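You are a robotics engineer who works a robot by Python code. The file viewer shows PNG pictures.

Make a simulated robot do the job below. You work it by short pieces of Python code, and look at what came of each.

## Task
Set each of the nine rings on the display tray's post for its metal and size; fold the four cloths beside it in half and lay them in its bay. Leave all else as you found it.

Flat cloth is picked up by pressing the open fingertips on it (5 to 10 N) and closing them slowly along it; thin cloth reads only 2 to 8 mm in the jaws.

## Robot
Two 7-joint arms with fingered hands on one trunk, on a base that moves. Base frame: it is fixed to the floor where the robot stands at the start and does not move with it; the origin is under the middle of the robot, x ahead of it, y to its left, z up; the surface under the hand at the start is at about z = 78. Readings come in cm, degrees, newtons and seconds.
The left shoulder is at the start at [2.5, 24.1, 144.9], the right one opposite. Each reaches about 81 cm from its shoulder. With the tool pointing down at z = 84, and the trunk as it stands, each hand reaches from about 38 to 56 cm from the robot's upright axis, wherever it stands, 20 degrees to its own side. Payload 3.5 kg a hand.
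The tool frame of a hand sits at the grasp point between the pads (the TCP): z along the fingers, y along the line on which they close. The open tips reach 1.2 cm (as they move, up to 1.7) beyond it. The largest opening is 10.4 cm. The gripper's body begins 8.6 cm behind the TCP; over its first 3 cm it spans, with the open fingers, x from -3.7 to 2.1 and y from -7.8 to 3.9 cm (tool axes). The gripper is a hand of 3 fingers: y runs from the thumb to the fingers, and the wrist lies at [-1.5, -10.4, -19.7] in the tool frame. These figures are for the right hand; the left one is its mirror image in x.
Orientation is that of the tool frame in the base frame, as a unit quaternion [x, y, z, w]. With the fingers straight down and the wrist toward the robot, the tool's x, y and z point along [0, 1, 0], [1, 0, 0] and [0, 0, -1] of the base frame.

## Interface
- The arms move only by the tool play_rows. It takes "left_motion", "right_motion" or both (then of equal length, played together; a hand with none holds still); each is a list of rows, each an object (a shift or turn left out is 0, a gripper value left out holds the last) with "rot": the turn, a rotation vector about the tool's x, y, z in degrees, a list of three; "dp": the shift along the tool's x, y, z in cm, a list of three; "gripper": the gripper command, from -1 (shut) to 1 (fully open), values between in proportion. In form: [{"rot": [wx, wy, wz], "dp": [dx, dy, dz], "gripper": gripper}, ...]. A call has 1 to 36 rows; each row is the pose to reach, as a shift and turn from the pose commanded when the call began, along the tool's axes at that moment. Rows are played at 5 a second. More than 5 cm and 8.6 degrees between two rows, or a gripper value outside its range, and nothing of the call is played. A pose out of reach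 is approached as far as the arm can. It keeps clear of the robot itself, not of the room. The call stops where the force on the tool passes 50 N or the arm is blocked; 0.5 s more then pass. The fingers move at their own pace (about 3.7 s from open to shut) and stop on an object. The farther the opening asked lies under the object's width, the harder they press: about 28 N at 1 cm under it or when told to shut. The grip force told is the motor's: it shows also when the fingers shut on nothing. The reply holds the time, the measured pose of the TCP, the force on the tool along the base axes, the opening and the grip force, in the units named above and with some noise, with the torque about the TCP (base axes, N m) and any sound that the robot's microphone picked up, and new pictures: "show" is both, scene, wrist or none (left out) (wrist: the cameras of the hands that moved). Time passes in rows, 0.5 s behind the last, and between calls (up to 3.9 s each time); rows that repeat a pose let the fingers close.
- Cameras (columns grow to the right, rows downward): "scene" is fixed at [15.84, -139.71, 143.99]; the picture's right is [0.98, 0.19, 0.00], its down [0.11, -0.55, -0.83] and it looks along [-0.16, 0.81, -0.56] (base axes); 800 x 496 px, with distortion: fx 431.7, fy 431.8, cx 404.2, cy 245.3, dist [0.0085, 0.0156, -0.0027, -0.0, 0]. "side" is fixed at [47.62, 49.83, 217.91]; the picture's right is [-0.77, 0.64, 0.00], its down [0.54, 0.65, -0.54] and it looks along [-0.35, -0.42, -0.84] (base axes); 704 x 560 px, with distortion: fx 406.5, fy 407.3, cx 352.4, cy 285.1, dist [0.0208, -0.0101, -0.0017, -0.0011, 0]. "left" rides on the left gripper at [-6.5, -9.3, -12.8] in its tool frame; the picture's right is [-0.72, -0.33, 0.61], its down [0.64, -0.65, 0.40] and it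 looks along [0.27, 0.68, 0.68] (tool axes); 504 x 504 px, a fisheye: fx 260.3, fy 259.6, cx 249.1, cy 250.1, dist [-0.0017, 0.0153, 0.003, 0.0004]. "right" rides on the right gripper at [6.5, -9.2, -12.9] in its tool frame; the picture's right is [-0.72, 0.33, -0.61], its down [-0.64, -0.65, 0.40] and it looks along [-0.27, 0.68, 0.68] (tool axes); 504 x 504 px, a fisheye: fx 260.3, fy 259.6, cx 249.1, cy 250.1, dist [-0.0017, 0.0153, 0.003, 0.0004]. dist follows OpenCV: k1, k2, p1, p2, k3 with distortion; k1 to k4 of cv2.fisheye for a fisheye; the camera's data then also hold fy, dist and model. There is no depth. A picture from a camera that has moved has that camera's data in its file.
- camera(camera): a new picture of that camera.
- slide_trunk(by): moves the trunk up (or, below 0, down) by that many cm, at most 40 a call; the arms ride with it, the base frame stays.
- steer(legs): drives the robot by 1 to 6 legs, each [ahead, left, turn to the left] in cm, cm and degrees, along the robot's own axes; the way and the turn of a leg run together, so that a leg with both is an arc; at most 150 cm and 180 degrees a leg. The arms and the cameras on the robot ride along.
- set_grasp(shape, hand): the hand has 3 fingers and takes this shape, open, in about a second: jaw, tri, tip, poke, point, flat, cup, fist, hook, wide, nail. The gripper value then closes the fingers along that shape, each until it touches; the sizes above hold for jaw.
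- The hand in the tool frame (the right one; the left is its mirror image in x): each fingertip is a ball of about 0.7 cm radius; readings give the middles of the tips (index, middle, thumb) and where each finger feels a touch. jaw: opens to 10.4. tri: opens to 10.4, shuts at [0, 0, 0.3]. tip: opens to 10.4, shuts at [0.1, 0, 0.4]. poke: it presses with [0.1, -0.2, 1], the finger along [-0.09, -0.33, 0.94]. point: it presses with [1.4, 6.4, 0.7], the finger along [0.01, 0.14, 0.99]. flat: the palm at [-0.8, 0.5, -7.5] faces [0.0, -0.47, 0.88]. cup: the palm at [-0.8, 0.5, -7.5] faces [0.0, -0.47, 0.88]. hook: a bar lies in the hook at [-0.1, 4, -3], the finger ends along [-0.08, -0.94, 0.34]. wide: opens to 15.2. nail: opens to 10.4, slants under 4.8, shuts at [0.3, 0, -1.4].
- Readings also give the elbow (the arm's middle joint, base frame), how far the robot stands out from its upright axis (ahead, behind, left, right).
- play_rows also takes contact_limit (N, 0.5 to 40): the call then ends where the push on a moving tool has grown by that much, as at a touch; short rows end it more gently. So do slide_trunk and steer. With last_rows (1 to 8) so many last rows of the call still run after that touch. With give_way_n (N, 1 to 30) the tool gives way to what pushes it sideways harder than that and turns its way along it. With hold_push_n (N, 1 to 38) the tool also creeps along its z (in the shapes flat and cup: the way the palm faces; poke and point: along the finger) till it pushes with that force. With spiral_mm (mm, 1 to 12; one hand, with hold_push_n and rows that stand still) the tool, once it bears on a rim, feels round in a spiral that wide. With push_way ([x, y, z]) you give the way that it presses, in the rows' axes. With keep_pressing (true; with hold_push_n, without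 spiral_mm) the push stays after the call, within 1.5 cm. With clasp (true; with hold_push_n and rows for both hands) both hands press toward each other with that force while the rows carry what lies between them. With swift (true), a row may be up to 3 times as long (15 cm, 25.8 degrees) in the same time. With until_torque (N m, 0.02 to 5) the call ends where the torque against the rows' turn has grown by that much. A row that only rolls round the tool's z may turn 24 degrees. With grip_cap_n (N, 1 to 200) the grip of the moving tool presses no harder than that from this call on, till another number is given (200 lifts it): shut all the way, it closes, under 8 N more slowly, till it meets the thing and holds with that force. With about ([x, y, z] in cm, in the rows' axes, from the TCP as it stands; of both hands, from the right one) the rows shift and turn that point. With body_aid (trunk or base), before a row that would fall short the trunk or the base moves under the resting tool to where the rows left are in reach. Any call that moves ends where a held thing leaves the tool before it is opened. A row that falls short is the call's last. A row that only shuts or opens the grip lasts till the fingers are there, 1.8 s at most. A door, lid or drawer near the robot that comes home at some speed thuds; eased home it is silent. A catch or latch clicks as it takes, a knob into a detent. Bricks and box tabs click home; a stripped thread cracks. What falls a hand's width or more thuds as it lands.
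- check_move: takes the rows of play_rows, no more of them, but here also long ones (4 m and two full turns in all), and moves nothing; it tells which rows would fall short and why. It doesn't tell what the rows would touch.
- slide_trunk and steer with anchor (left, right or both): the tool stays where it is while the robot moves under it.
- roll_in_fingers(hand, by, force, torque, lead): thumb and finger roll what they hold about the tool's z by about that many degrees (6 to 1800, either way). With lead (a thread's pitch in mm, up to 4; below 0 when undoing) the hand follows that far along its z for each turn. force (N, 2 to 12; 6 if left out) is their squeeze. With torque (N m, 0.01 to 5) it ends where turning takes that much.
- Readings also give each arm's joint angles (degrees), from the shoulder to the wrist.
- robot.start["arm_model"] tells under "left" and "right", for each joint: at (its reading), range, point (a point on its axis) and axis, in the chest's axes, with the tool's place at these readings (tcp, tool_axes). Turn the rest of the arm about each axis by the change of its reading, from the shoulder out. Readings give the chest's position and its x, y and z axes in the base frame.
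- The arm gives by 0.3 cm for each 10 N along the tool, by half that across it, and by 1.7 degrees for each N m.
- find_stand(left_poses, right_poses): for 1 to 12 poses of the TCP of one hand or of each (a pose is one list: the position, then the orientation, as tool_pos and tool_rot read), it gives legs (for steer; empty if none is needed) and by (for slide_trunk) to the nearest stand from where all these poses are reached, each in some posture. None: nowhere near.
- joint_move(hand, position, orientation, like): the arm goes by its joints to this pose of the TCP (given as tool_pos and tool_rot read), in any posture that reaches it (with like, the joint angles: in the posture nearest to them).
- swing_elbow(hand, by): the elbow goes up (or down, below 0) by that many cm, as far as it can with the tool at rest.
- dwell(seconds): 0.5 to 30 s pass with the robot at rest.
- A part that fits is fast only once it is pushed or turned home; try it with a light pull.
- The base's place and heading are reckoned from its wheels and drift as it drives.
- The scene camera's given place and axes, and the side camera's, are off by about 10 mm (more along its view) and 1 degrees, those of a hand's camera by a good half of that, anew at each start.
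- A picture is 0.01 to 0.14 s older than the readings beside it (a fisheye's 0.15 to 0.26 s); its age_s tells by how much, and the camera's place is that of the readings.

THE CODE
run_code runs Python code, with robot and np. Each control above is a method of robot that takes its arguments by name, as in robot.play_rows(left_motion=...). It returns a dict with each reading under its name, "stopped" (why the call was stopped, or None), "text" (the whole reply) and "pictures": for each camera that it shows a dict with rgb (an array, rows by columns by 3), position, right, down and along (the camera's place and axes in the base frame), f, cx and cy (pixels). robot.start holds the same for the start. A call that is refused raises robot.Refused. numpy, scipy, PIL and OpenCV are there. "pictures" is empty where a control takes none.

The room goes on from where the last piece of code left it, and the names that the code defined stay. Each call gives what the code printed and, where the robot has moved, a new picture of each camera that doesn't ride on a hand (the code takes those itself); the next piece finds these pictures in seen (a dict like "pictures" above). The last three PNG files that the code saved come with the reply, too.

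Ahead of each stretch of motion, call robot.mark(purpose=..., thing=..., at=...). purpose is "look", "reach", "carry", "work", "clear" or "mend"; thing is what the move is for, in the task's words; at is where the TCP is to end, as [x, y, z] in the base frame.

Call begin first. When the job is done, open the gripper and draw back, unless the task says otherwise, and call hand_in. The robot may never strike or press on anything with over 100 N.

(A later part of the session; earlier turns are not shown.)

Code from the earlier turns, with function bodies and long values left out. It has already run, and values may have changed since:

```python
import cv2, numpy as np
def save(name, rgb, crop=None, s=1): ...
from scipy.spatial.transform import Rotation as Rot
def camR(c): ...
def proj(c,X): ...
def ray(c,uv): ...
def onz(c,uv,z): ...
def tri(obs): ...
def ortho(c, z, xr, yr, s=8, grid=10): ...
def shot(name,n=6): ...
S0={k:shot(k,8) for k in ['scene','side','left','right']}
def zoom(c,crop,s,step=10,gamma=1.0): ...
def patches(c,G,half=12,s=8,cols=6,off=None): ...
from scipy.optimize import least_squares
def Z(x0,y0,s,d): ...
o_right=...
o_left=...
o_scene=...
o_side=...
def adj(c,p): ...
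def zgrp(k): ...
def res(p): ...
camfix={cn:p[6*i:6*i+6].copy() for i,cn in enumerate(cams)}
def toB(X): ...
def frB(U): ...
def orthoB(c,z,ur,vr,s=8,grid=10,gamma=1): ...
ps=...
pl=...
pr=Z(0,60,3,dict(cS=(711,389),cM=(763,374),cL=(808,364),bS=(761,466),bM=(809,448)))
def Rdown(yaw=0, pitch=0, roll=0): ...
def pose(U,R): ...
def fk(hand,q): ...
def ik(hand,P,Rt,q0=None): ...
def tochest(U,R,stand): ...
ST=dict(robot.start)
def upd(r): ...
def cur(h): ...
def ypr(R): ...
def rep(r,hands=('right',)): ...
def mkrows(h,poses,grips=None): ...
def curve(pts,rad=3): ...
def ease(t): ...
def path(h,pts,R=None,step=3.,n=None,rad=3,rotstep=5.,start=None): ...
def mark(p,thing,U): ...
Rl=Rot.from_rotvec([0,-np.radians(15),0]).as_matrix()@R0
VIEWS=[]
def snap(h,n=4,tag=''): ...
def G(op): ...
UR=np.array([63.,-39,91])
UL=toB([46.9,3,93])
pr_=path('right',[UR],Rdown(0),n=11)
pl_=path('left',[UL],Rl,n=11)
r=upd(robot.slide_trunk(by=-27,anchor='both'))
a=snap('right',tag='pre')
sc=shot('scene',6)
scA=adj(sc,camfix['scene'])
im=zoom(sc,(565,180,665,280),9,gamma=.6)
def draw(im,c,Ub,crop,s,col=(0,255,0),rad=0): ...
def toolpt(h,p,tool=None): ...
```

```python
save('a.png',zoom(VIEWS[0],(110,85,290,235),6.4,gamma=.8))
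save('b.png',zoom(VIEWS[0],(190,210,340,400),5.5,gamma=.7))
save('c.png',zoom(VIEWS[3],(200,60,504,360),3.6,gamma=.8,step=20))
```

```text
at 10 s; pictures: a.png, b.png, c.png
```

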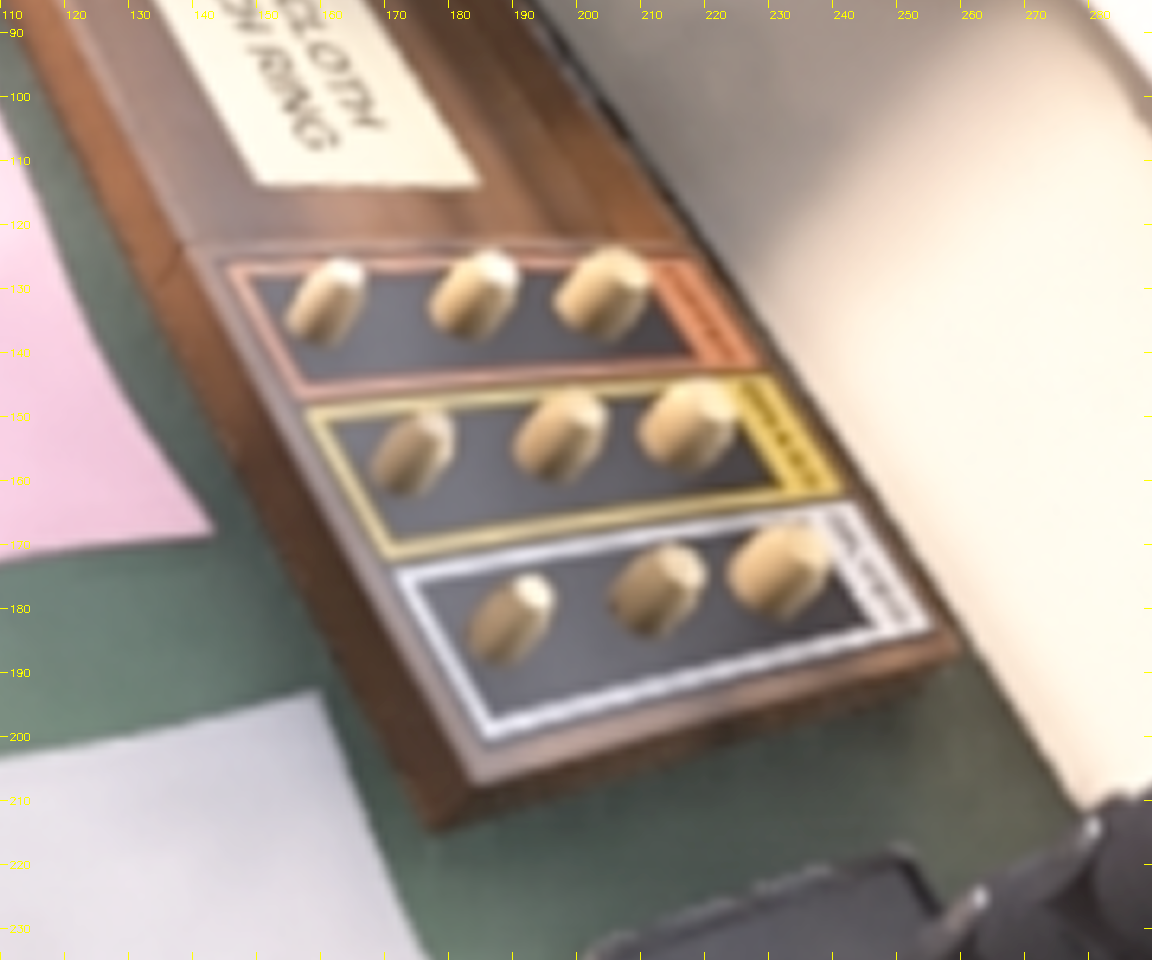

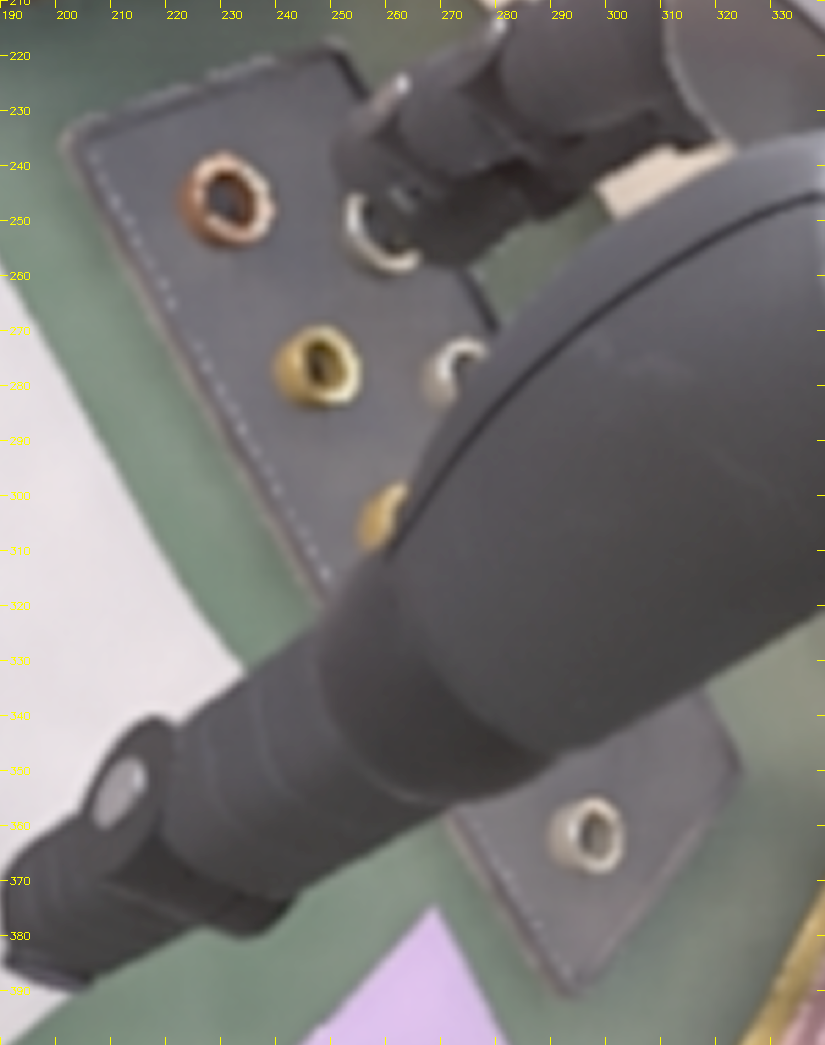

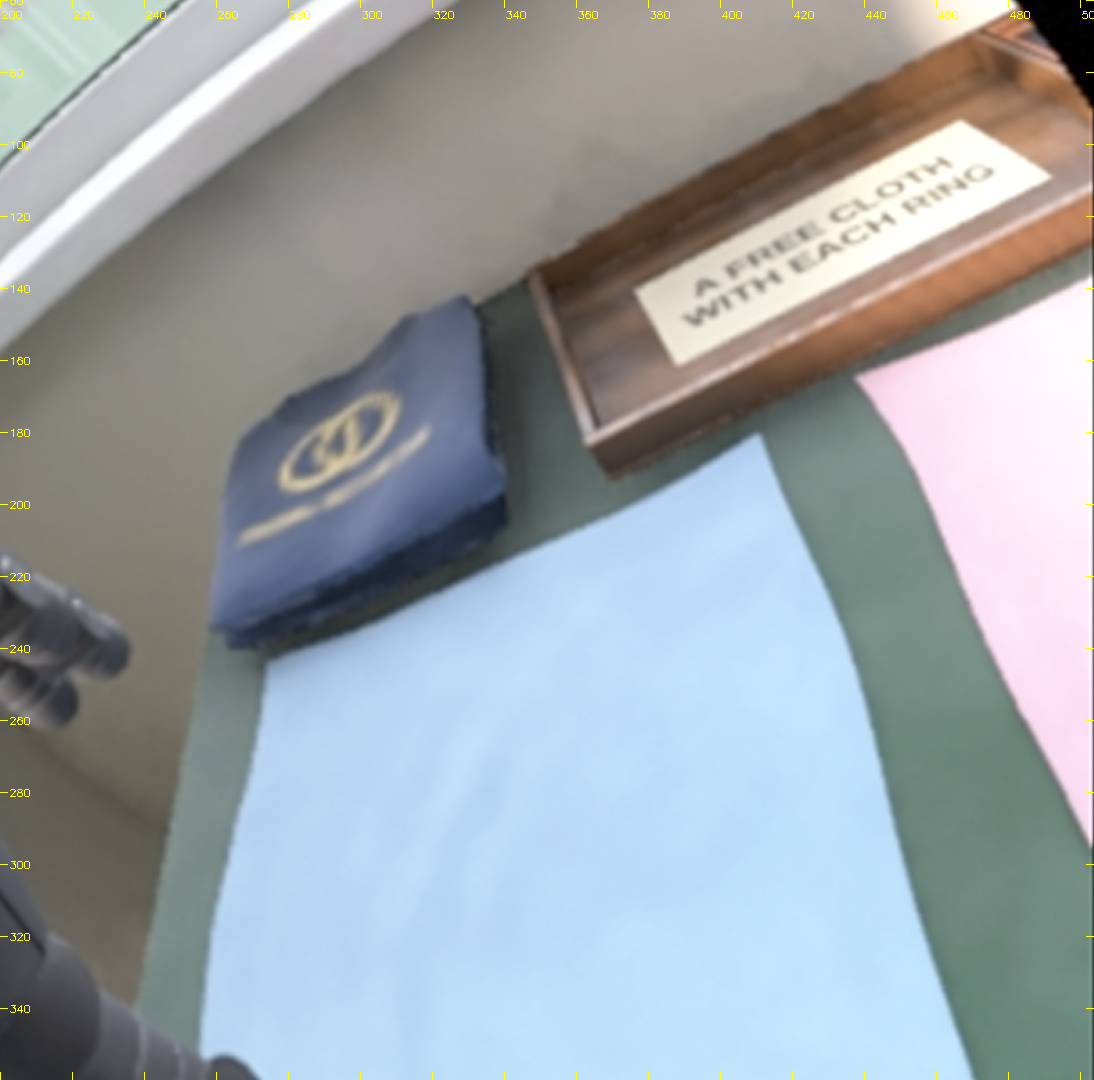

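```python
v0=Z(110,85,6.4,dict(f_cNL=(222,262),f_cNR=(298,399),f_cFL=(695,259),f_cFR=(762,367),f_bNL=(304,409),f_bNR=(389,561),f_bFL=(771,374),f_bFR=(845,493),f_sNL=(395,570),f_sNR=(486,742),f_sFL=(851,501),f_sFR=(934,629),
  card_NR=(258,184),card_FR=(484,186),pk_FR=(217,533),gr_FL=(318,690),p_cS=(347,272),p_cM=(497,268),p_bS=(435,425),p_sS=(535,593),p_sM=(684,565),T_NR=(477,786),T_FR=(960,648)))
v0.update(Z(190,210,5.5,dict(r_cM=(234,197),r_bS=(326,364),r_sS=(598,834),pu_FL=(434,904))))
v2=Z(0,90,5.5,dict(f_cNL=(172,337),f_cNR=(302,469),f_cFL=(690,79),f_cFR=(799,177),f_bNL=(309,481),f_bNR=(457,626),f_bFL=(808,184),f_bFR=(925,289),f_sNL=(467,636),f_sNR=(633,794),f_sFL=(936,296),f_sFR=(1060,409),
  card_NR=(199,191),card_FR=(448,76),pk_FR=(274,652),gr_FL=(442,790),p_cS=(300,298),p_cM=(477,207),p_cL=(626,141),p_bS=(452,447),p_bM=(617,342),p_bL=(757,261),p_sS=(622,610),p_sM=(774,488),p_sL=(902,392),T_NR=(641,853),T_FR=(1097,423)))
v2.update(Z(140,200,5.5,dict(r_cM=(272,343),r_sL=(453,281),r_sM=(600,418),r_bS=(442,496),pu_FL=(740,999)))); v2['pu_FR']=(795/2.2-.27,948/2.2-.27)
v3=Z(200,60,3.6,dict(bl_FL=(267,660),bl_FR=(760,433),pk_FL=(854,376),card_FL=(634,290),card_NL=(678,366),card_FR=(962,120),card_NR=(1051,176),T_NL=(587,444)))
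o_right.pop('T_NL',None)
o_scene.update({'p_'+k:v for k,v in ps.items()}); o_left.update({'p_'+k:v for k,v in pl.items()}); o_right.update({'p_'+k:v for k,v in pr.items()})
# (camera dict, mount name, epoch, observations, sigma px)
BAV=[(S0['scene'],'scene',None,o_scene,.5),(S0['side'],'side',None,o_side,.5),(S0['right'],'right',0,o_right,.5),(S0['left'],'left',0,o_left,.5),
     (VIEWS[0],'right',1,v0,.4),(VIEWS[2],'right',1,v2,.4),(VIEWS[3],'left',1,v3,.5)]
def grp(k): return {'pu':0,'gr':0,'pk':0,'bl':0,'ca':1,'T_':2,'r_':3,'f_':4,'p_':5}[k[:2]]
def shiftcam(c,e):
    c=dict(c); R=Rot.from_rotvec([0,0,np.radians(e[2])]).as_matrix(); o=np.array([1.,-15,0])
    c['position']=R@(np.asarray(c['position'])-o)+o+[e[0],e[1],0]
    for k in('right','down','along'): c[k]=R@np.asarray(c[k])
    return c
EXTRA=[]   # extra residual functions f(mounts, zs)
def BA(verbose=True):
    global MNT,LM,ZS,EP
    nm=sorted({k for v in BAV for k in v[3]}); idx={k:i for i,k in enumerate(nm)}
    z0=np.array([78.15,78.5,80.2,79.2,80.2,82.4]); X0=[]
    for k in nm:
        v=[v for v in BAV if k in v[3]][-1]; X0.append(onz(adj(v[0],camfix[v[1]]),v[3][k],z0[grp(k)])[0][:2])
    mn=['right','left','scene','side']; nv=len(BAV)
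    ii=[np.array([idx[k] for k in v[3]]) for v in BAV]; gg=np.array([grp(k) for k in nm]); uu=[np.array(list(v[3].values())) for v in BAV]
    def unpack(p): return {m:p[6*i:6*i+6] for i,m in enumerate(mn)},p[24:27],p[27:33],p[33:33+6*nv].reshape(-1,6),p[33+6*nv:].reshape(-1,2)
    def cam(j,M,e,pv):
        c,m,ep,_,_=BAV[j]; c=adj(c,M[m]+pv[j])
        return shiftcam(c,e) if ep==0 else c
    def res(p):
        M,e,zs,pv,XY=unpack(p); X=np.c_[XY,zs[gg]]; r=[]
        for m in mn: r.append(M[m]/(.4 if m in('left','right') else .9))
        r.append(e/[.4,.4,.3]); r.append((pv/[.04,.04,.04,.08,.08,.08]).ravel())
        for j in range(nv): r.append(((proj(cam(j,M,e,pv),X[ii[j]])-uu[j])/BAV[j][4]).ravel())
        for f in EXTRA: r.append(np.atleast_1d(f(M,zs)))
        return np.concatenate(r)
    s=least_squares(res,np.r_[np.concatenate([camfix[m] for m in mn]),np.zeros(3),z0,np.zeros(6*nv),np.ravel(X0)],loss='soft_l1')
    MNT,EP,ZS,pv,XY=unpack(s.x); LM={k:toB(np.r_[XY[i],ZS[gg[i]]]) for i,k in enumerate(nm)}
    sd=np.sqrt(np.diag(np.linalg.inv(s.jac.T@s.jac)))
    print('cost',round(s.cost,1),'n',len(s.fun),'z',ZS,'+-',sd[27:33],'epoch',EP)
    for i,m in enumerate(mn): print(m,MNT[m],'+-',sd[6*i:6*i+6])
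    for j in range(nv):
        e=proj(cam(j,MNT,EP,pv),np.c_[XY,ZS[gg]][ii[j]])-uu[j]
        print(j,BAV[j][1],'rms',round(float(np.sqrt((e**2).mean())),2),pv[j],[(k,e[i]) for i,k in enumerate(BAV[j][3]) if np.abs(e[i]).max()>1.2])
    if verbose:
        for k in nm:
            if k[:2] in('r_','p_','T_'): print(k,LM[k])
BA()
def A(c): return adj(c,MNT[c.get('hand') or c['name']])
save('a.png',np.hstack([orthoB(A(VIEWS[2]),ZS[3],(64,80),(-48,-31),36,grid=1)[:576],orthoB(A(VIEWS[2]),ZS[4],(64,80),(-29,-12),36,grid=1)[:576]]))
```

```text
cost 58.1 n 431 z [78.01 78.38 80.07 79.1  80.29 82.2 ] +- [0.38 0.38 0.38 0.38 0.4  0.37] epoch [ 0.24 -0.44 -0.21]
right [-0.08 -0.17 -0.33 -0.07 -0.2   0.62] +- [0.27 0.23 0.28 0.19 0.19 0.2 ]
left [ 0.51 -0.22  0.6   0.76  0.17  0.37] +- [0.33 0.32 0.35 0.28 0.21 0.21]
scene [-0.7  -0.1  -0.51  1.26  0.62  1.  ] +- [0.47 0.4  0.53 0.19 0.26 0.24]
side [-1.24 -0.32 -0.65 -0.29  0.07  0.29] +- [0.92 0.69 0.8  0.23 0.32 0.3 ]
0 scene rms 0.26 [-0.   -0.   -0.    0.01  0.    0.01] []
1 side rms 0.25 [-0. -0. -0. -0.  0.  0.] []
2 right rms 0.38 [-0.01  0.01  0.    0.03  0.01  0.01] []
3 left rms 0.24 [-0.   -0.01 -0.   -0.01  0.02  0.01] []
4 right rms 0.29 [ 0.02 -0.04 -0.04 -0.05 -0.05 -0.  ] []
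5 right rms 0.18 [-0.01  0.03  0.03  0.01  0.03  0.01] []
6 left rms 0.29 [ 0.01  0.    0.    0.02 -0.01  0.  ] []
T_FL [83.59 16.48 80.07]
T_FR [ 83.71 -28.88  80.07]
T_NL [65.84 15.98 80.07]
T_NR [ 65.69 -28.94  80.07]
p_bL [ 77.15 -21.02  82.2 ]
p_bM [ 72.55 -20.99  82.2 ]
p_bS [ 67.94 -21.01  82.2 ]
p_cL [ 77.19 -16.29  82.2 ]
p_cM [ 72.57 -16.21  82.2 ]
p_cS [ 67.91 -16.24  82.2 ]
p_sL [ 77.16 -25.74  82.2 ]
p_sM [ 72.55 -25.79  82.2 ]
p_sS [ 67.94 -25.79  82.2 ]
r_bL [ 70.24 -46.2   79.1 ]
r_bM [ 70.04 -51.27  79.1 ]
r_bS [ 70.43 -41.27  79.1 ]
r_cL [ 74.73 -53.95  79.1 ]
r_cM [ 70.67 -36.27  79.1 ]
r_cS [ 74.93 -48.93  79.1 ]
r_sL [ 75.38 -38.96  79.1 ]
r_sM [ 75.15 -43.93  79.1 ]
r_sS [ 69.88 -56.28  79.1 ]
at 10 s; pictures: a.png
```

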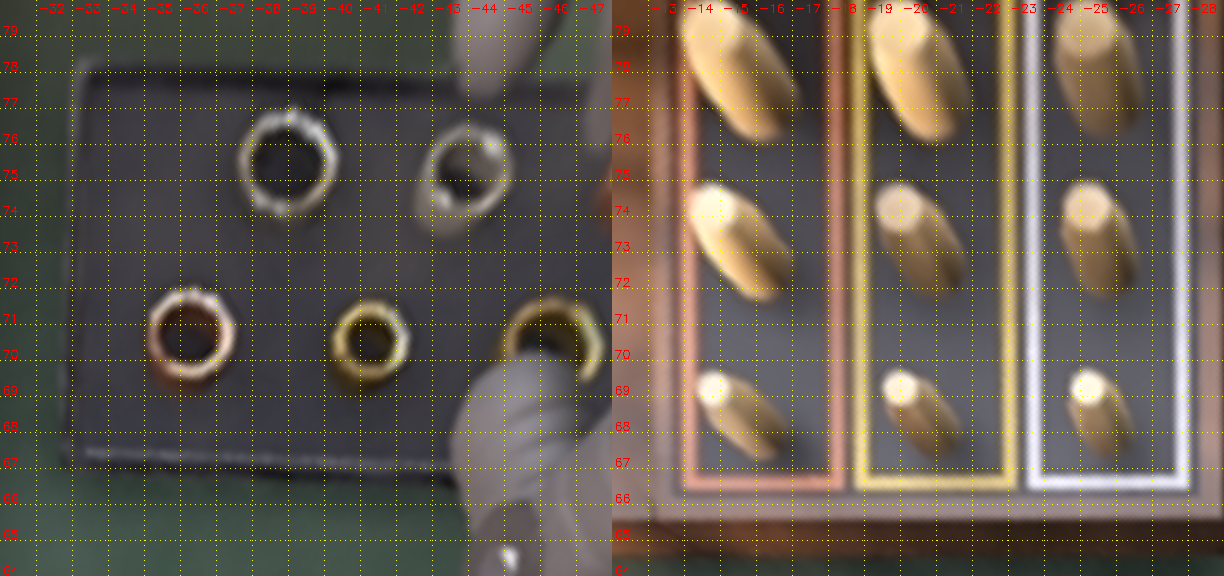

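```python
YAW=30; RG=Rdown(YAW)
OD=dict(S=2.1,M=2.45,L=2.8)
def tcp_for(U,off,R=None):
    R=RG if R is None else R
    return np.asarray(U,float)-toB(R@np.asarray(off,float))
U=tcp_for([*LM['r_cM'][:2],82.3],[-.25,0,0])
mark('reach','medium copper ring',[*U[:2],80])
r=upd(robot.set_grasp(shape='jaw',hand='right'))
pp=path('right',[U+[-1,0,3],U],RG,n=10)
r=upd(robot.play_rows(right_motion=mkrows('right',pp,[G(3.5)]*10))); rep(r)
a=snap('right',tag='hover cM'); rep(r)
save('a.png',a['rgb'],s=2.2)
sc=shot('scene',6); sc['name']='scene'
crop=(570,235,670,335); im=zoom(sc,crop,9,gamma=.6)
draw(im,A(sc),toolpt('right',[[0,y,z] for y in range(-6,7,2) for z in range(-10,1,2)]),crop[:2],9)
draw(im,A(sc),toolpt('right',ST['right_fingertips']),crop[:2],9,(255,0,0),.7)
save('b.png',im)
```

```text
t 13.4 stopped: None
  right U [ 70.64 -36.08  82.25] ypr [29.71  0.16 -0.01] F [ 0.16 -0.36  0.7 ] open 3.33 grip 0.1 tips [[0.64, 2.53, 0.45], [-1.09, 2.35, 0.38], [0.05, -2.52, 0.23]] q [15.0, 34.7, 18.6, 96.4, 43.6, -76.5, -17.1]
t 13.4 stopped: None
  right U [ 70.64 -36.08  82.25] ypr [29.71  0.16 -0.01] F [ 0.16 -0.36  0.7 ] open 3.33 grip 0.1 tips [[0.64, 2.53, 0.45], [-1.09, 2.35, 0.38], [0.05, -2.52, 0.23]] q [15.0, 34.7, 18.6, 96.4, 43.6, -76.5, -17.1]
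at 13 s; pictures: scene, side, a.png, b.png
```

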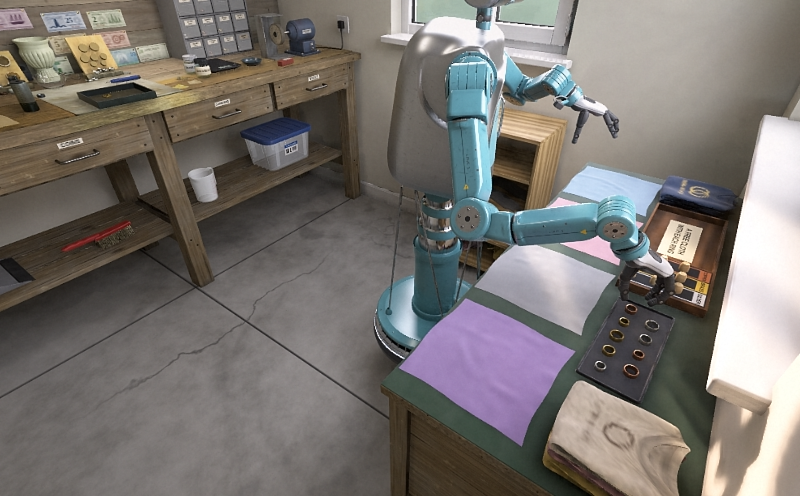

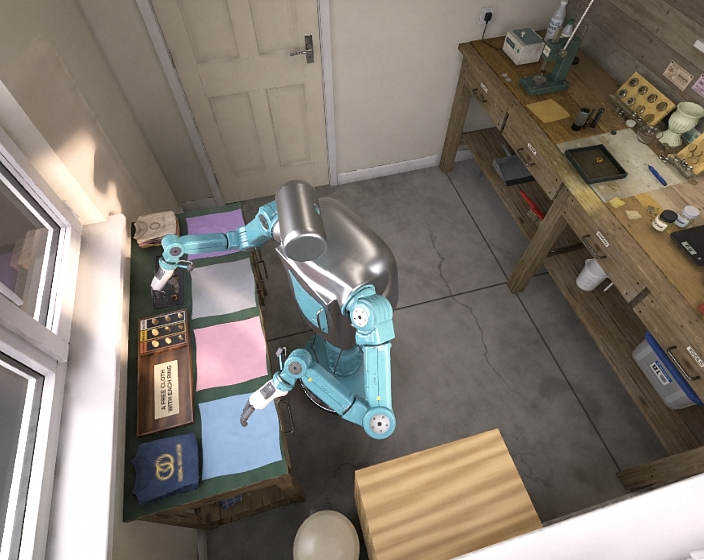

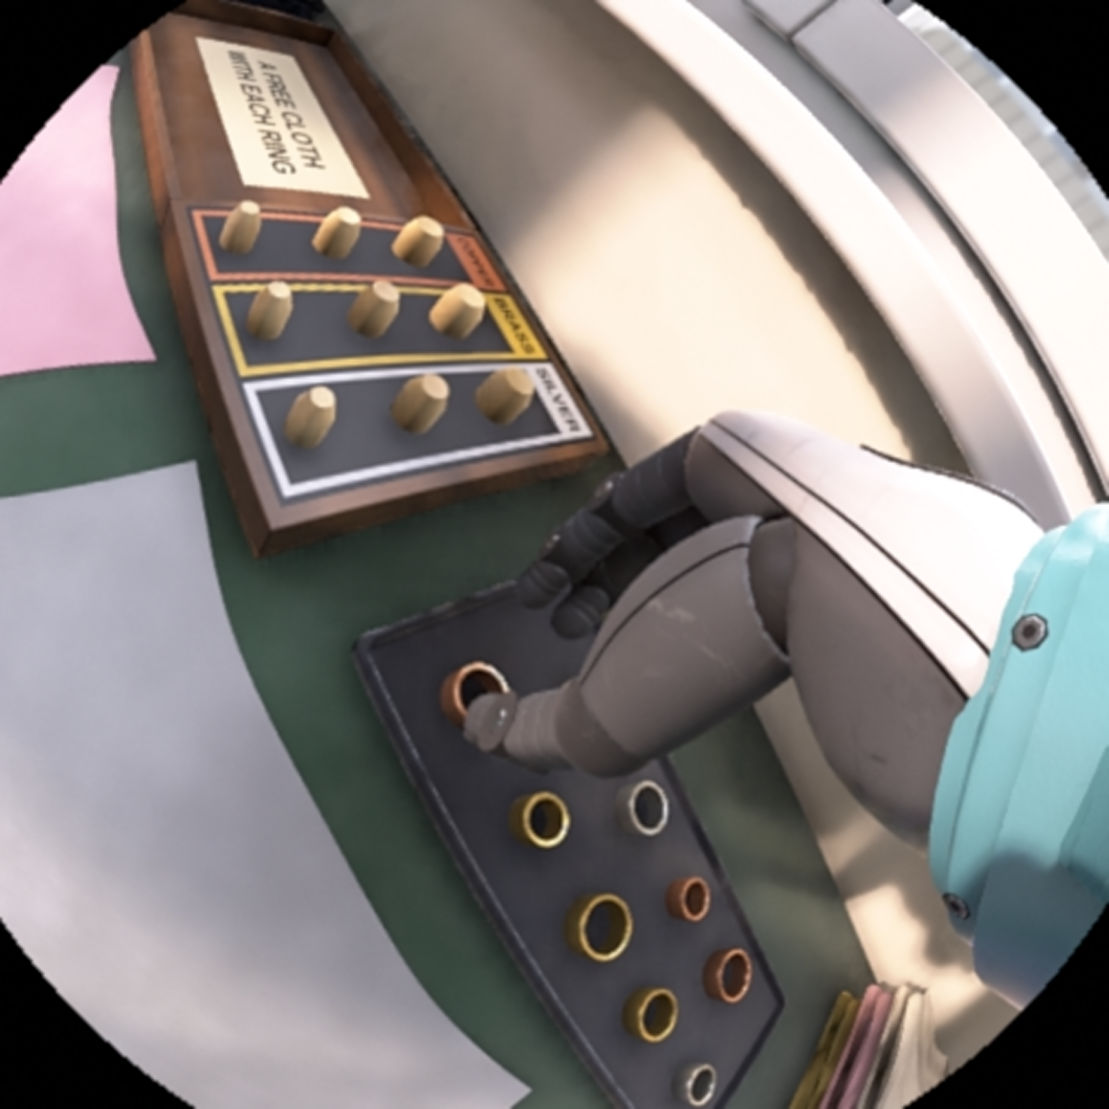

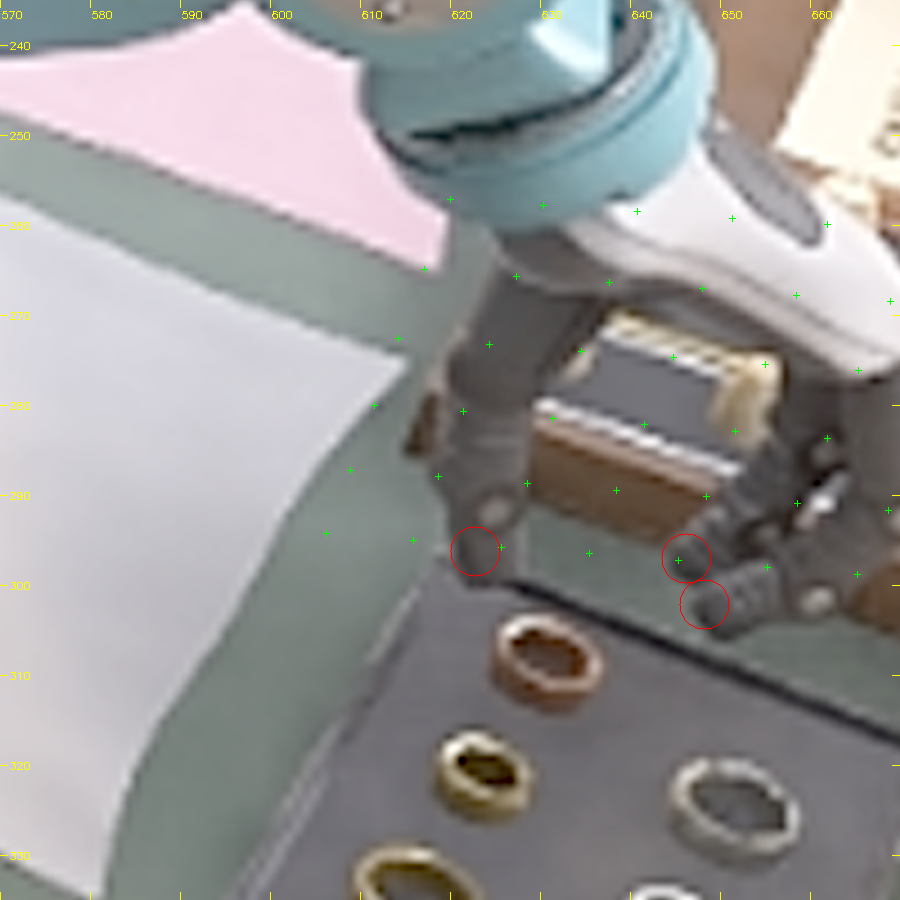

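```python
def patchB(c,U,half,s=30):
    g=np.arange(half,-half-1e-9,-1/s); V,Uu=np.meshgrid(g+U[1],g+U[0])
    uv=proj(c,frB(np.c_[Uu.ravel(),V.ravel(),np.full(V.size,U[2])])).astype(np.float32)
    return cv2.remap(c['rgb'],uv[:,0].reshape(V.shape),uv[:,1].reshape(V.shape),cv2.INTER_CUBIC)
def transfer(ref,refobs,c,keys,half=.6,search=.5,s=30,minq=.8):
    out={}; ra,ca=A(ref),A(c)
    for k in keys:
        if k not in refobs: continue
        uv=proj(ca,frB(LM[k]))[0]
        if np.hypot(*(uv-250))>285 or uv.min()<12 or uv.max()>492: continue
        Ur=toB(onz(ra,refobs[k],LM[k][2])[0])
        t=patchB(ra,Ur,half,s); im=patchB(ca,LM[k],half+search,s)
        m=cv2.matchTemplate(im,t,cv2.TM_CCOEFF_NORMED); _,q,_,(j,i)=cv2.minMaxLoc(m); n=(m.shape[0]-1)/2
        if q>minq and 0<i<2*n and 0<j<2*n: out[k]=tuple(proj(ca,frB(LM[k]+[-(i-n)/s,-(j-n)/s,0]))[0])
    return out
def sheet(c,keys,half=1.8,s=50,cols=6,circ=None):
    ca=A(c); T=[]
    for k in keys:
        U=LM[k]; t=patchB(ca,U,half,s); t=(255*(t/255.)**.7).astype(np.uint8); n=t.shape[0]//2
        rad=OD[k[3]]/2 if k[0]=='r' else dict(S=.43,M=.58,L=.72)[k[3]]
        cv2.circle(t,(n,n),int(rad*s),(0,255,0),1); cv2.drawMarker(t,(n,n),(0,255,0),0,5,1); cv2.putText(t,k,(3,12),0,.45,(255,0,0),1); T.append(t)
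    while len(T)%cols: T.append(np.zeros_like(T[0]))
    return np.vstack([np.hstack(T[i:i+cols]) for i in range(0,len(T),cols)])
flat=[k for k in LM if k[:2] in('f_','ca','pk','gr')]
v4=transfer(VIEWS[2],v2,VIEWS[4],flat); print({k:np.array(v)-proj(A(VIEWS[4]),frB(LM[k]))[0] for k,v in v4.items()})
BAV.append((VIEWS[4],'right',1,v4,.4)); BA(False)
RK=[k for k in LM if k[0]=='r']; PK=[k for k in LM if k[:2]=='p_']
save('a.png',sheet(VIEWS[4],RK+PK))
save('b.png',zoom(VIEWS[4],(185,225,305,365),8,gamma=.6))
```

```text
{'f_bNR': array([-4.67,  2.61]), 'f_cNR': array([-4.52,  2.8 ]), 'f_sNL': array([-4.68,  2.67]), 'f_sNR': array([-4.15,  2.78]), 'gr_FL': array([-3.91,  2.69]), 'pk_FR': array([-4.41,  2.98])}
cost 67.3 n 449 z [78.11 78.46 80.16 79.19 80.38 82.29] +- [0.39 0.4  0.39 0.39 0.4  0.39] epoch [ 0.15 -0.4  -0.22]
right [ 0.27 -0.02 -0.31  0.05 -0.09  0.57] +- [0.29 0.23 0.28 0.18 0.18 0.18]
left [ 0.69 -0.45  0.45  0.73  0.08  0.3 ] +- [0.33 0.35 0.32 0.28 0.21 0.2 ]
scene [-0.92  0.02 -0.59  1.23  0.58  0.95] +- [0.49 0.4  0.53 0.19 0.25 0.23]
side [-1.43 -0.47 -0.37 -0.33  0.04  0.21] +- [0.94 0.71 0.69 0.24 0.32 0.29]
0 scene rms 0.27 [-0.    0.   -0.    0.01  0.    0.01] []
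1 side rms 0.25 [-0. -0. -0. -0.  0.  0.] []
2 right rms 0.39 [-0.01  0.01  0.    0.03  0.    0.02] []
3 left rms 0.25 [-0.01 -0.01  0.   -0.01  0.04  0.01] []
4 right rms 0.28 [-0.01 -0.01 -0.13 -0.02  0.02  0.02] []
5 right rms 0.18 [-0.02  0.04  0.05  0.03  0.03  0.05] []
6 left rms 0.29 [ 0.01  0.01 -0.    0.02 -0.04 -0.  ] []
7 right rms 0.16 [ 0.12 -0.07  0.   -0.04 -0.06 -0.13] []
at 13 s; pictures: a.png, b.png
```

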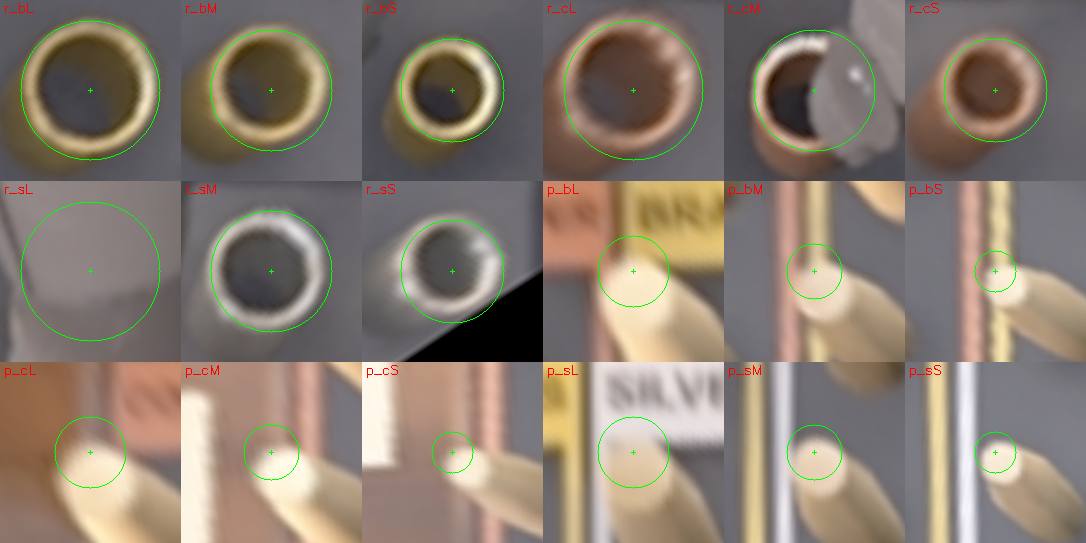

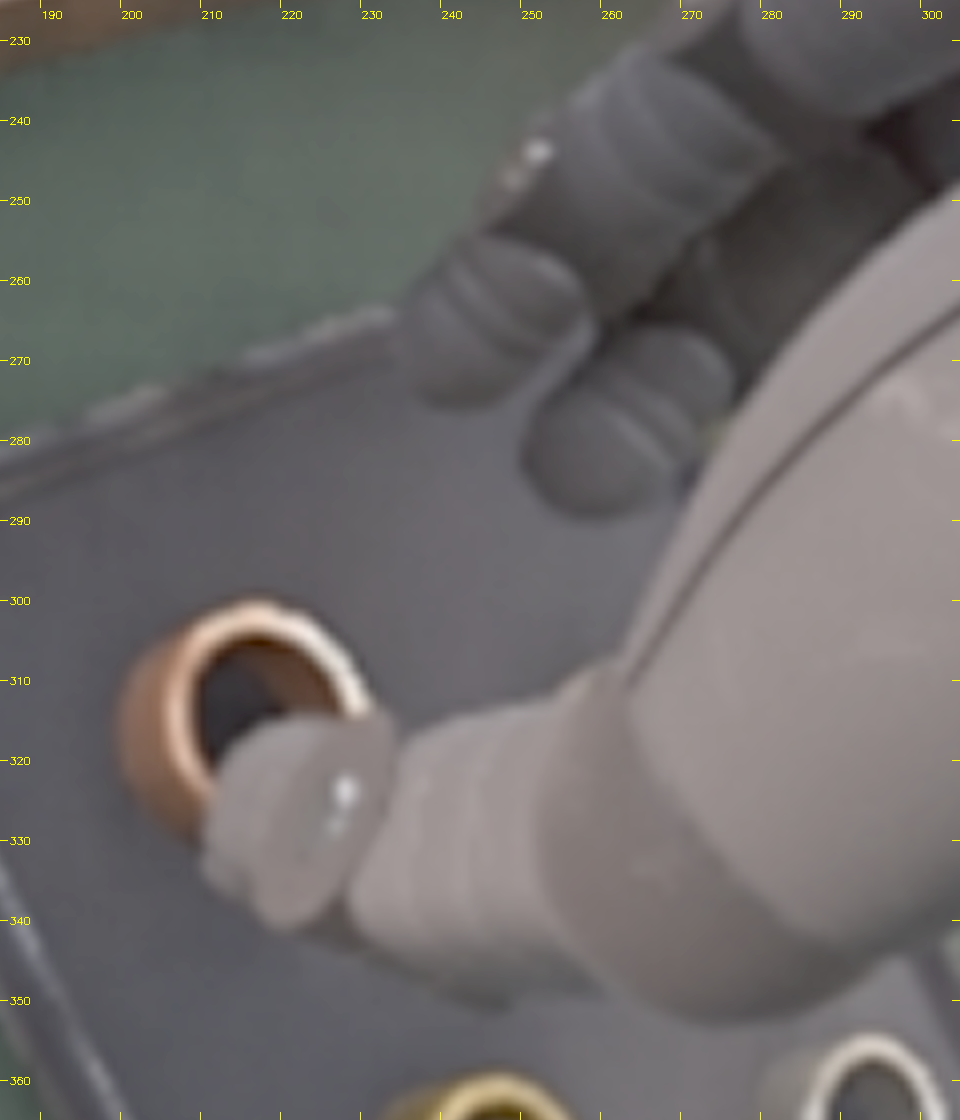

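```python
a=snap('right',tag='hover cM 2')
print(a['position'],VIEWS[4]['position'],a['along'],VIEWS[4]['along'],a['age_s'],VIEWS[4]['age_s'])
v5=transfer(VIEWS[2],v2,a,flat,search=.9); print({k:np.array(v)-proj(A(a),frB(LM[k]))[0] for k,v in v5.items()})
print({k:np.array(v5[k])-v4[k] for k in v4 if k in v5})
d=np.abs(a['rgb'].astype(int)-VIEWS[4]['rgb']).astype(np.uint8); save('a.png',np.clip(d.astype(int)*5,0,255).astype(np.uint8),s=1.5)
for c in (S0['right'],VIEWS[0],VIEWS[2],VIEWS[4],a):
    if 'tool' in c:
        U,R=c['tool']; print(R.T@(c['position']-frB(U)),(camR(c)@R).round(3).ravel())
```

```text
[ 39.73 -56.29  95.07] [ 39.73 -56.29  95.07] [ 0.71 -0.2  -0.68] [ 0.71 -0.2  -0.68] 0.217 0.217
{'card_FR': array([-3.5 ,  0.42]), 'card_NR': array([-2.91,  1.51]), 'f_bFL': array([-3.22, -0.01]), 'f_bFR': array([-2.95, -0.28]), 'f_bNL': array([-2.51,  2.02]), 'f_bNR': array([-2.03,  1.65]), 'f_cFL': array([-3.39,  0.27]), 'f_cFR': array([-3.04, -0.01]), 'f_cNL': array([-2.59,  2.05]), 'f_cNR': array([-2.2 ,  1.69]), 'f_sFL': array([-2.61, -0.02]), 'f_sFR': array([-2.4, -0.2]), 'f_sNL': array([-2.03,  1.69]), 'f_sNR': array([-1.86,  1.35]), 'gr_FL': array([-1.7,  1.5]), 'pk_FR': array([-1.95,  1.79])}
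{'f_bNR': array([-0.  ,  0.17]), 'f_cNR': array([-0.18, -0.07]), 'f_sNL': array([-0.  ,  0.18]), 'f_sNR': array([-0.04, -0.03]), 'gr_FL': array([-0.08,  0.08]), 'pk_FR': array([-0.04,  0.01])}
[  6.48  -9.29 -12.84] [-0.72  0.33 -0.61 -0.64 -0.65  0.41 -0.27  0.68  0.68]
[  6.47  -9.29 -12.83] [-0.72  0.32 -0.61 -0.64 -0.65  0.41 -0.27  0.68  0.68]
[  6.49  -9.29 -12.85] [-0.72  0.32 -0.61 -0.64 -0.65  0.4  -0.27  0.68  0.68]
[  6.49  -9.29 -12.85] [-0.72  0.32 -0.61 -0.64 -0.65  0.4  -0.27  0.68  0.68]
at 13 s; pictures: a.png
```

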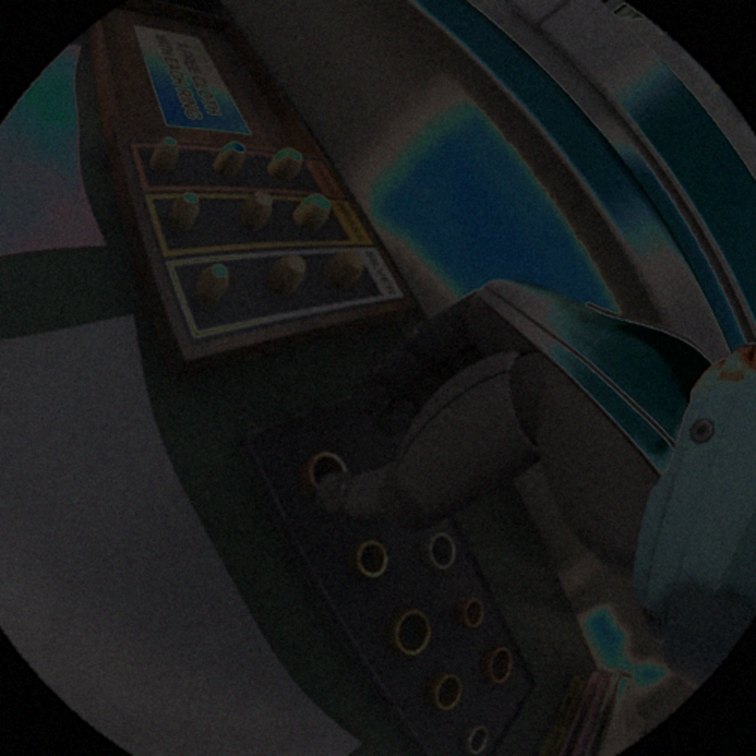

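```python
r=upd(robot.dwell(seconds=0.5)); rep(r)
a=snap('right',tag='hover cM 3'); print(a['position'],a['along'],a['age_s'])
v6=transfer(VIEWS[2],v2,a,flat,search=.9); print({k:np.array(v6[k])-v5[k] for k in v5 if k in v6})
print({k:np.array(v)-proj(A(a),frB(LM[k]))[0] for k,v in v6.items()})
```

```text
t 13.9 stopped: None
  right U [ 70.63 -36.1   82.28] ypr [29.63  0.08 -0.08] F [ 0.07 -0.41  0.5 ] open 3.33 grip 0.0 tips [[0.64, 2.53, 0.45], [-1.09, 2.35, 0.38], [0.05, -2.52, 0.23]] q [15.0, 34.7, 18.6, 96.4, 43.5, -76.5, -17.0]
[ 39.73 -56.28  95.1 ] [ 0.71 -0.2  -0.68] 0.225
{'card_FR': array([ 2.56, -1.43]), 'card_NR': array([ 2.31, -2.05]), 'f_bFL': array([ 2.22, -0.98]), 'f_bFR': array([ 2.08, -0.86]), 'f_bNL': array([ 1.86, -2.89]), 'f_bNR': array([ 1.16, -3.15]), 'f_cFL': array([ 2.36, -1.28]), 'f_cFR': array([ 2.24, -0.95]), 'f_cNL': array([ 2.35, -2.69]), 'f_cNR': array([ 1.85, -2.82]), 'f_sFL': array([ 2.05, -0.9 ]), 'f_sFR': array([ 1.78, -0.9 ]), 'f_sNL': array([ 1.26, -2.86]), 'f_sNR': array([ 0.93, -2.87]), 'gr_FL': array([ 0.48, -3.07]), 'pk_FR': array([ 1.31, -3.09])}
{'card_FR': array([-0.56, -1.04]), 'card_NR': array([-0.22, -0.65]), 'f_bFL': array([-0.61, -1.  ]), 'f_bFR': array([-0.49, -1.14]), 'f_bNL': array([-0.3 , -1.09]), 'f_bNR': array([-0.55, -1.72]), 'f_cFL': array([-0.64, -1.02]), 'f_cFR': array([-0.41, -0.97]), 'f_cNL': array([ 0.14, -0.83]), 'f_cNR': array([ 0.01, -1.35]), 'f_sFL': array([-0.17, -0.92]), 'f_sFR': array([-0.23, -1.08]), 'f_sNL': array([-0.45, -1.4 ]), 'f_sNR': array([-0.66, -1.71]), 'gr_FL': array([-0.96, -1.76]), 'pk_FR': array([-0.34, -1.51])}
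at 14 s; pictures: scene, side
```

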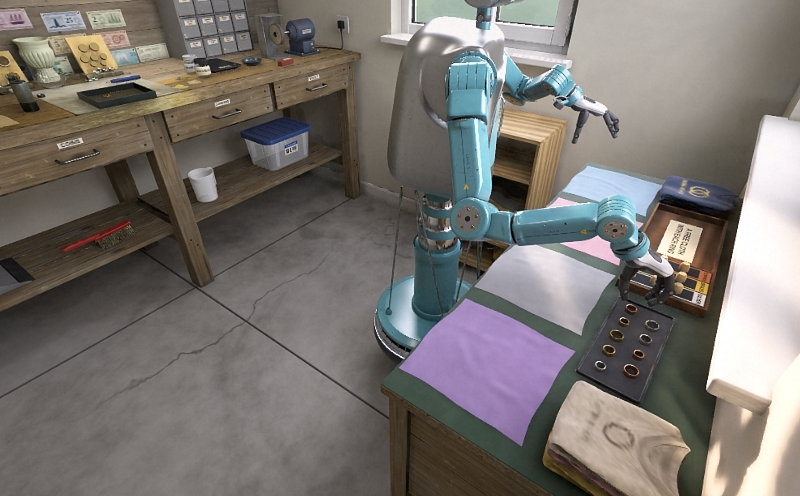

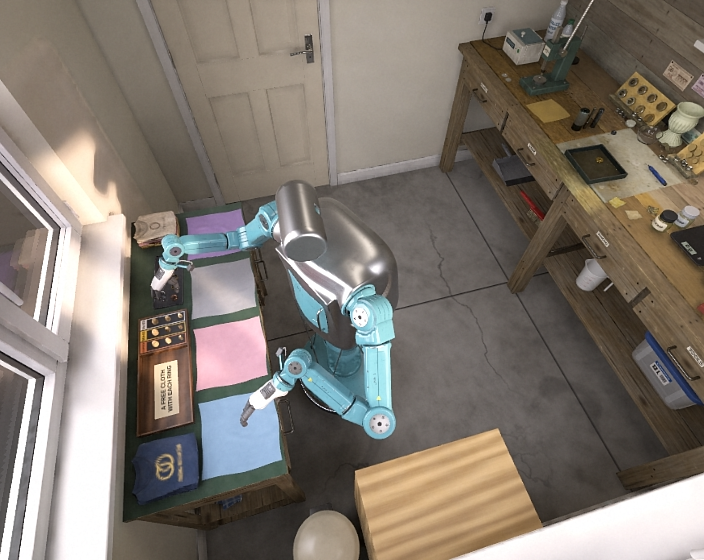

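```python
BAV.pop(); BAV.append((VIEWS[6],'right',1,v6,.4)); BA(False)
save('a.png',sheet(VIEWS[6],RK+PK))
crop=(185,225,305,365); im=zoom(VIEWS[6],crop,8,gamma=.6)
draw(im,A(VIEWS[6]),toolpt('right',ST['right_fingertips']),crop[:2],8,(255,0,0),.7); save('b.png',im)
```

```text
cost 61.7 n 469 z [78.19 78.54 80.24 79.27 80.43 82.36] +- [0.36 0.36 0.36 0.36 0.36 0.35] epoch [ 0.18 -0.41 -0.22]
right [ 0.14  0.02 -0.44 -0.09 -0.04  0.69] +- [0.24 0.2  0.25 0.17 0.16 0.17]
left [ 0.69 -0.31  0.31  0.84  0.14  0.41] +- [0.31 0.28 0.28 0.26 0.21 0.2 ]
scene [-0.66 -0.09 -0.37  1.24  0.72  1.04] +- [0.45 0.39 0.5  0.19 0.23 0.22]
side [-1.28 -0.56 -0.13 -0.35  0.07  0.39] +- [0.88 0.71 0.62 0.24 0.3  0.27]
0 scene rms 0.27 [-0.   -0.   -0.    0.01  0.    0.01] []
1 side rms 0.25 [-0. -0. -0. -0.  0.  0.] []
2 right rms 0.39 [-0.    0.01 -0.    0.03 -0.    0.01] []
3 left rms 0.24 [-0.01 -0.01  0.   -0.01  0.03  0.01] []
4 right rms 0.31 [-0.   -0.04 -0.1  -0.08  0.    0.  ] []
5 right rms 0.16 [-0.02  0.03  0.03  0.02  0.02  0.03] []
6 left rms 0.29 [ 0.01  0.01  0.    0.02 -0.02  0.  ] []
7 right rms 0.09 [ 0.03 -0.    0.01  0.01 -0.03 -0.03] []
at 14 s; pictures: a.png, b.png
```

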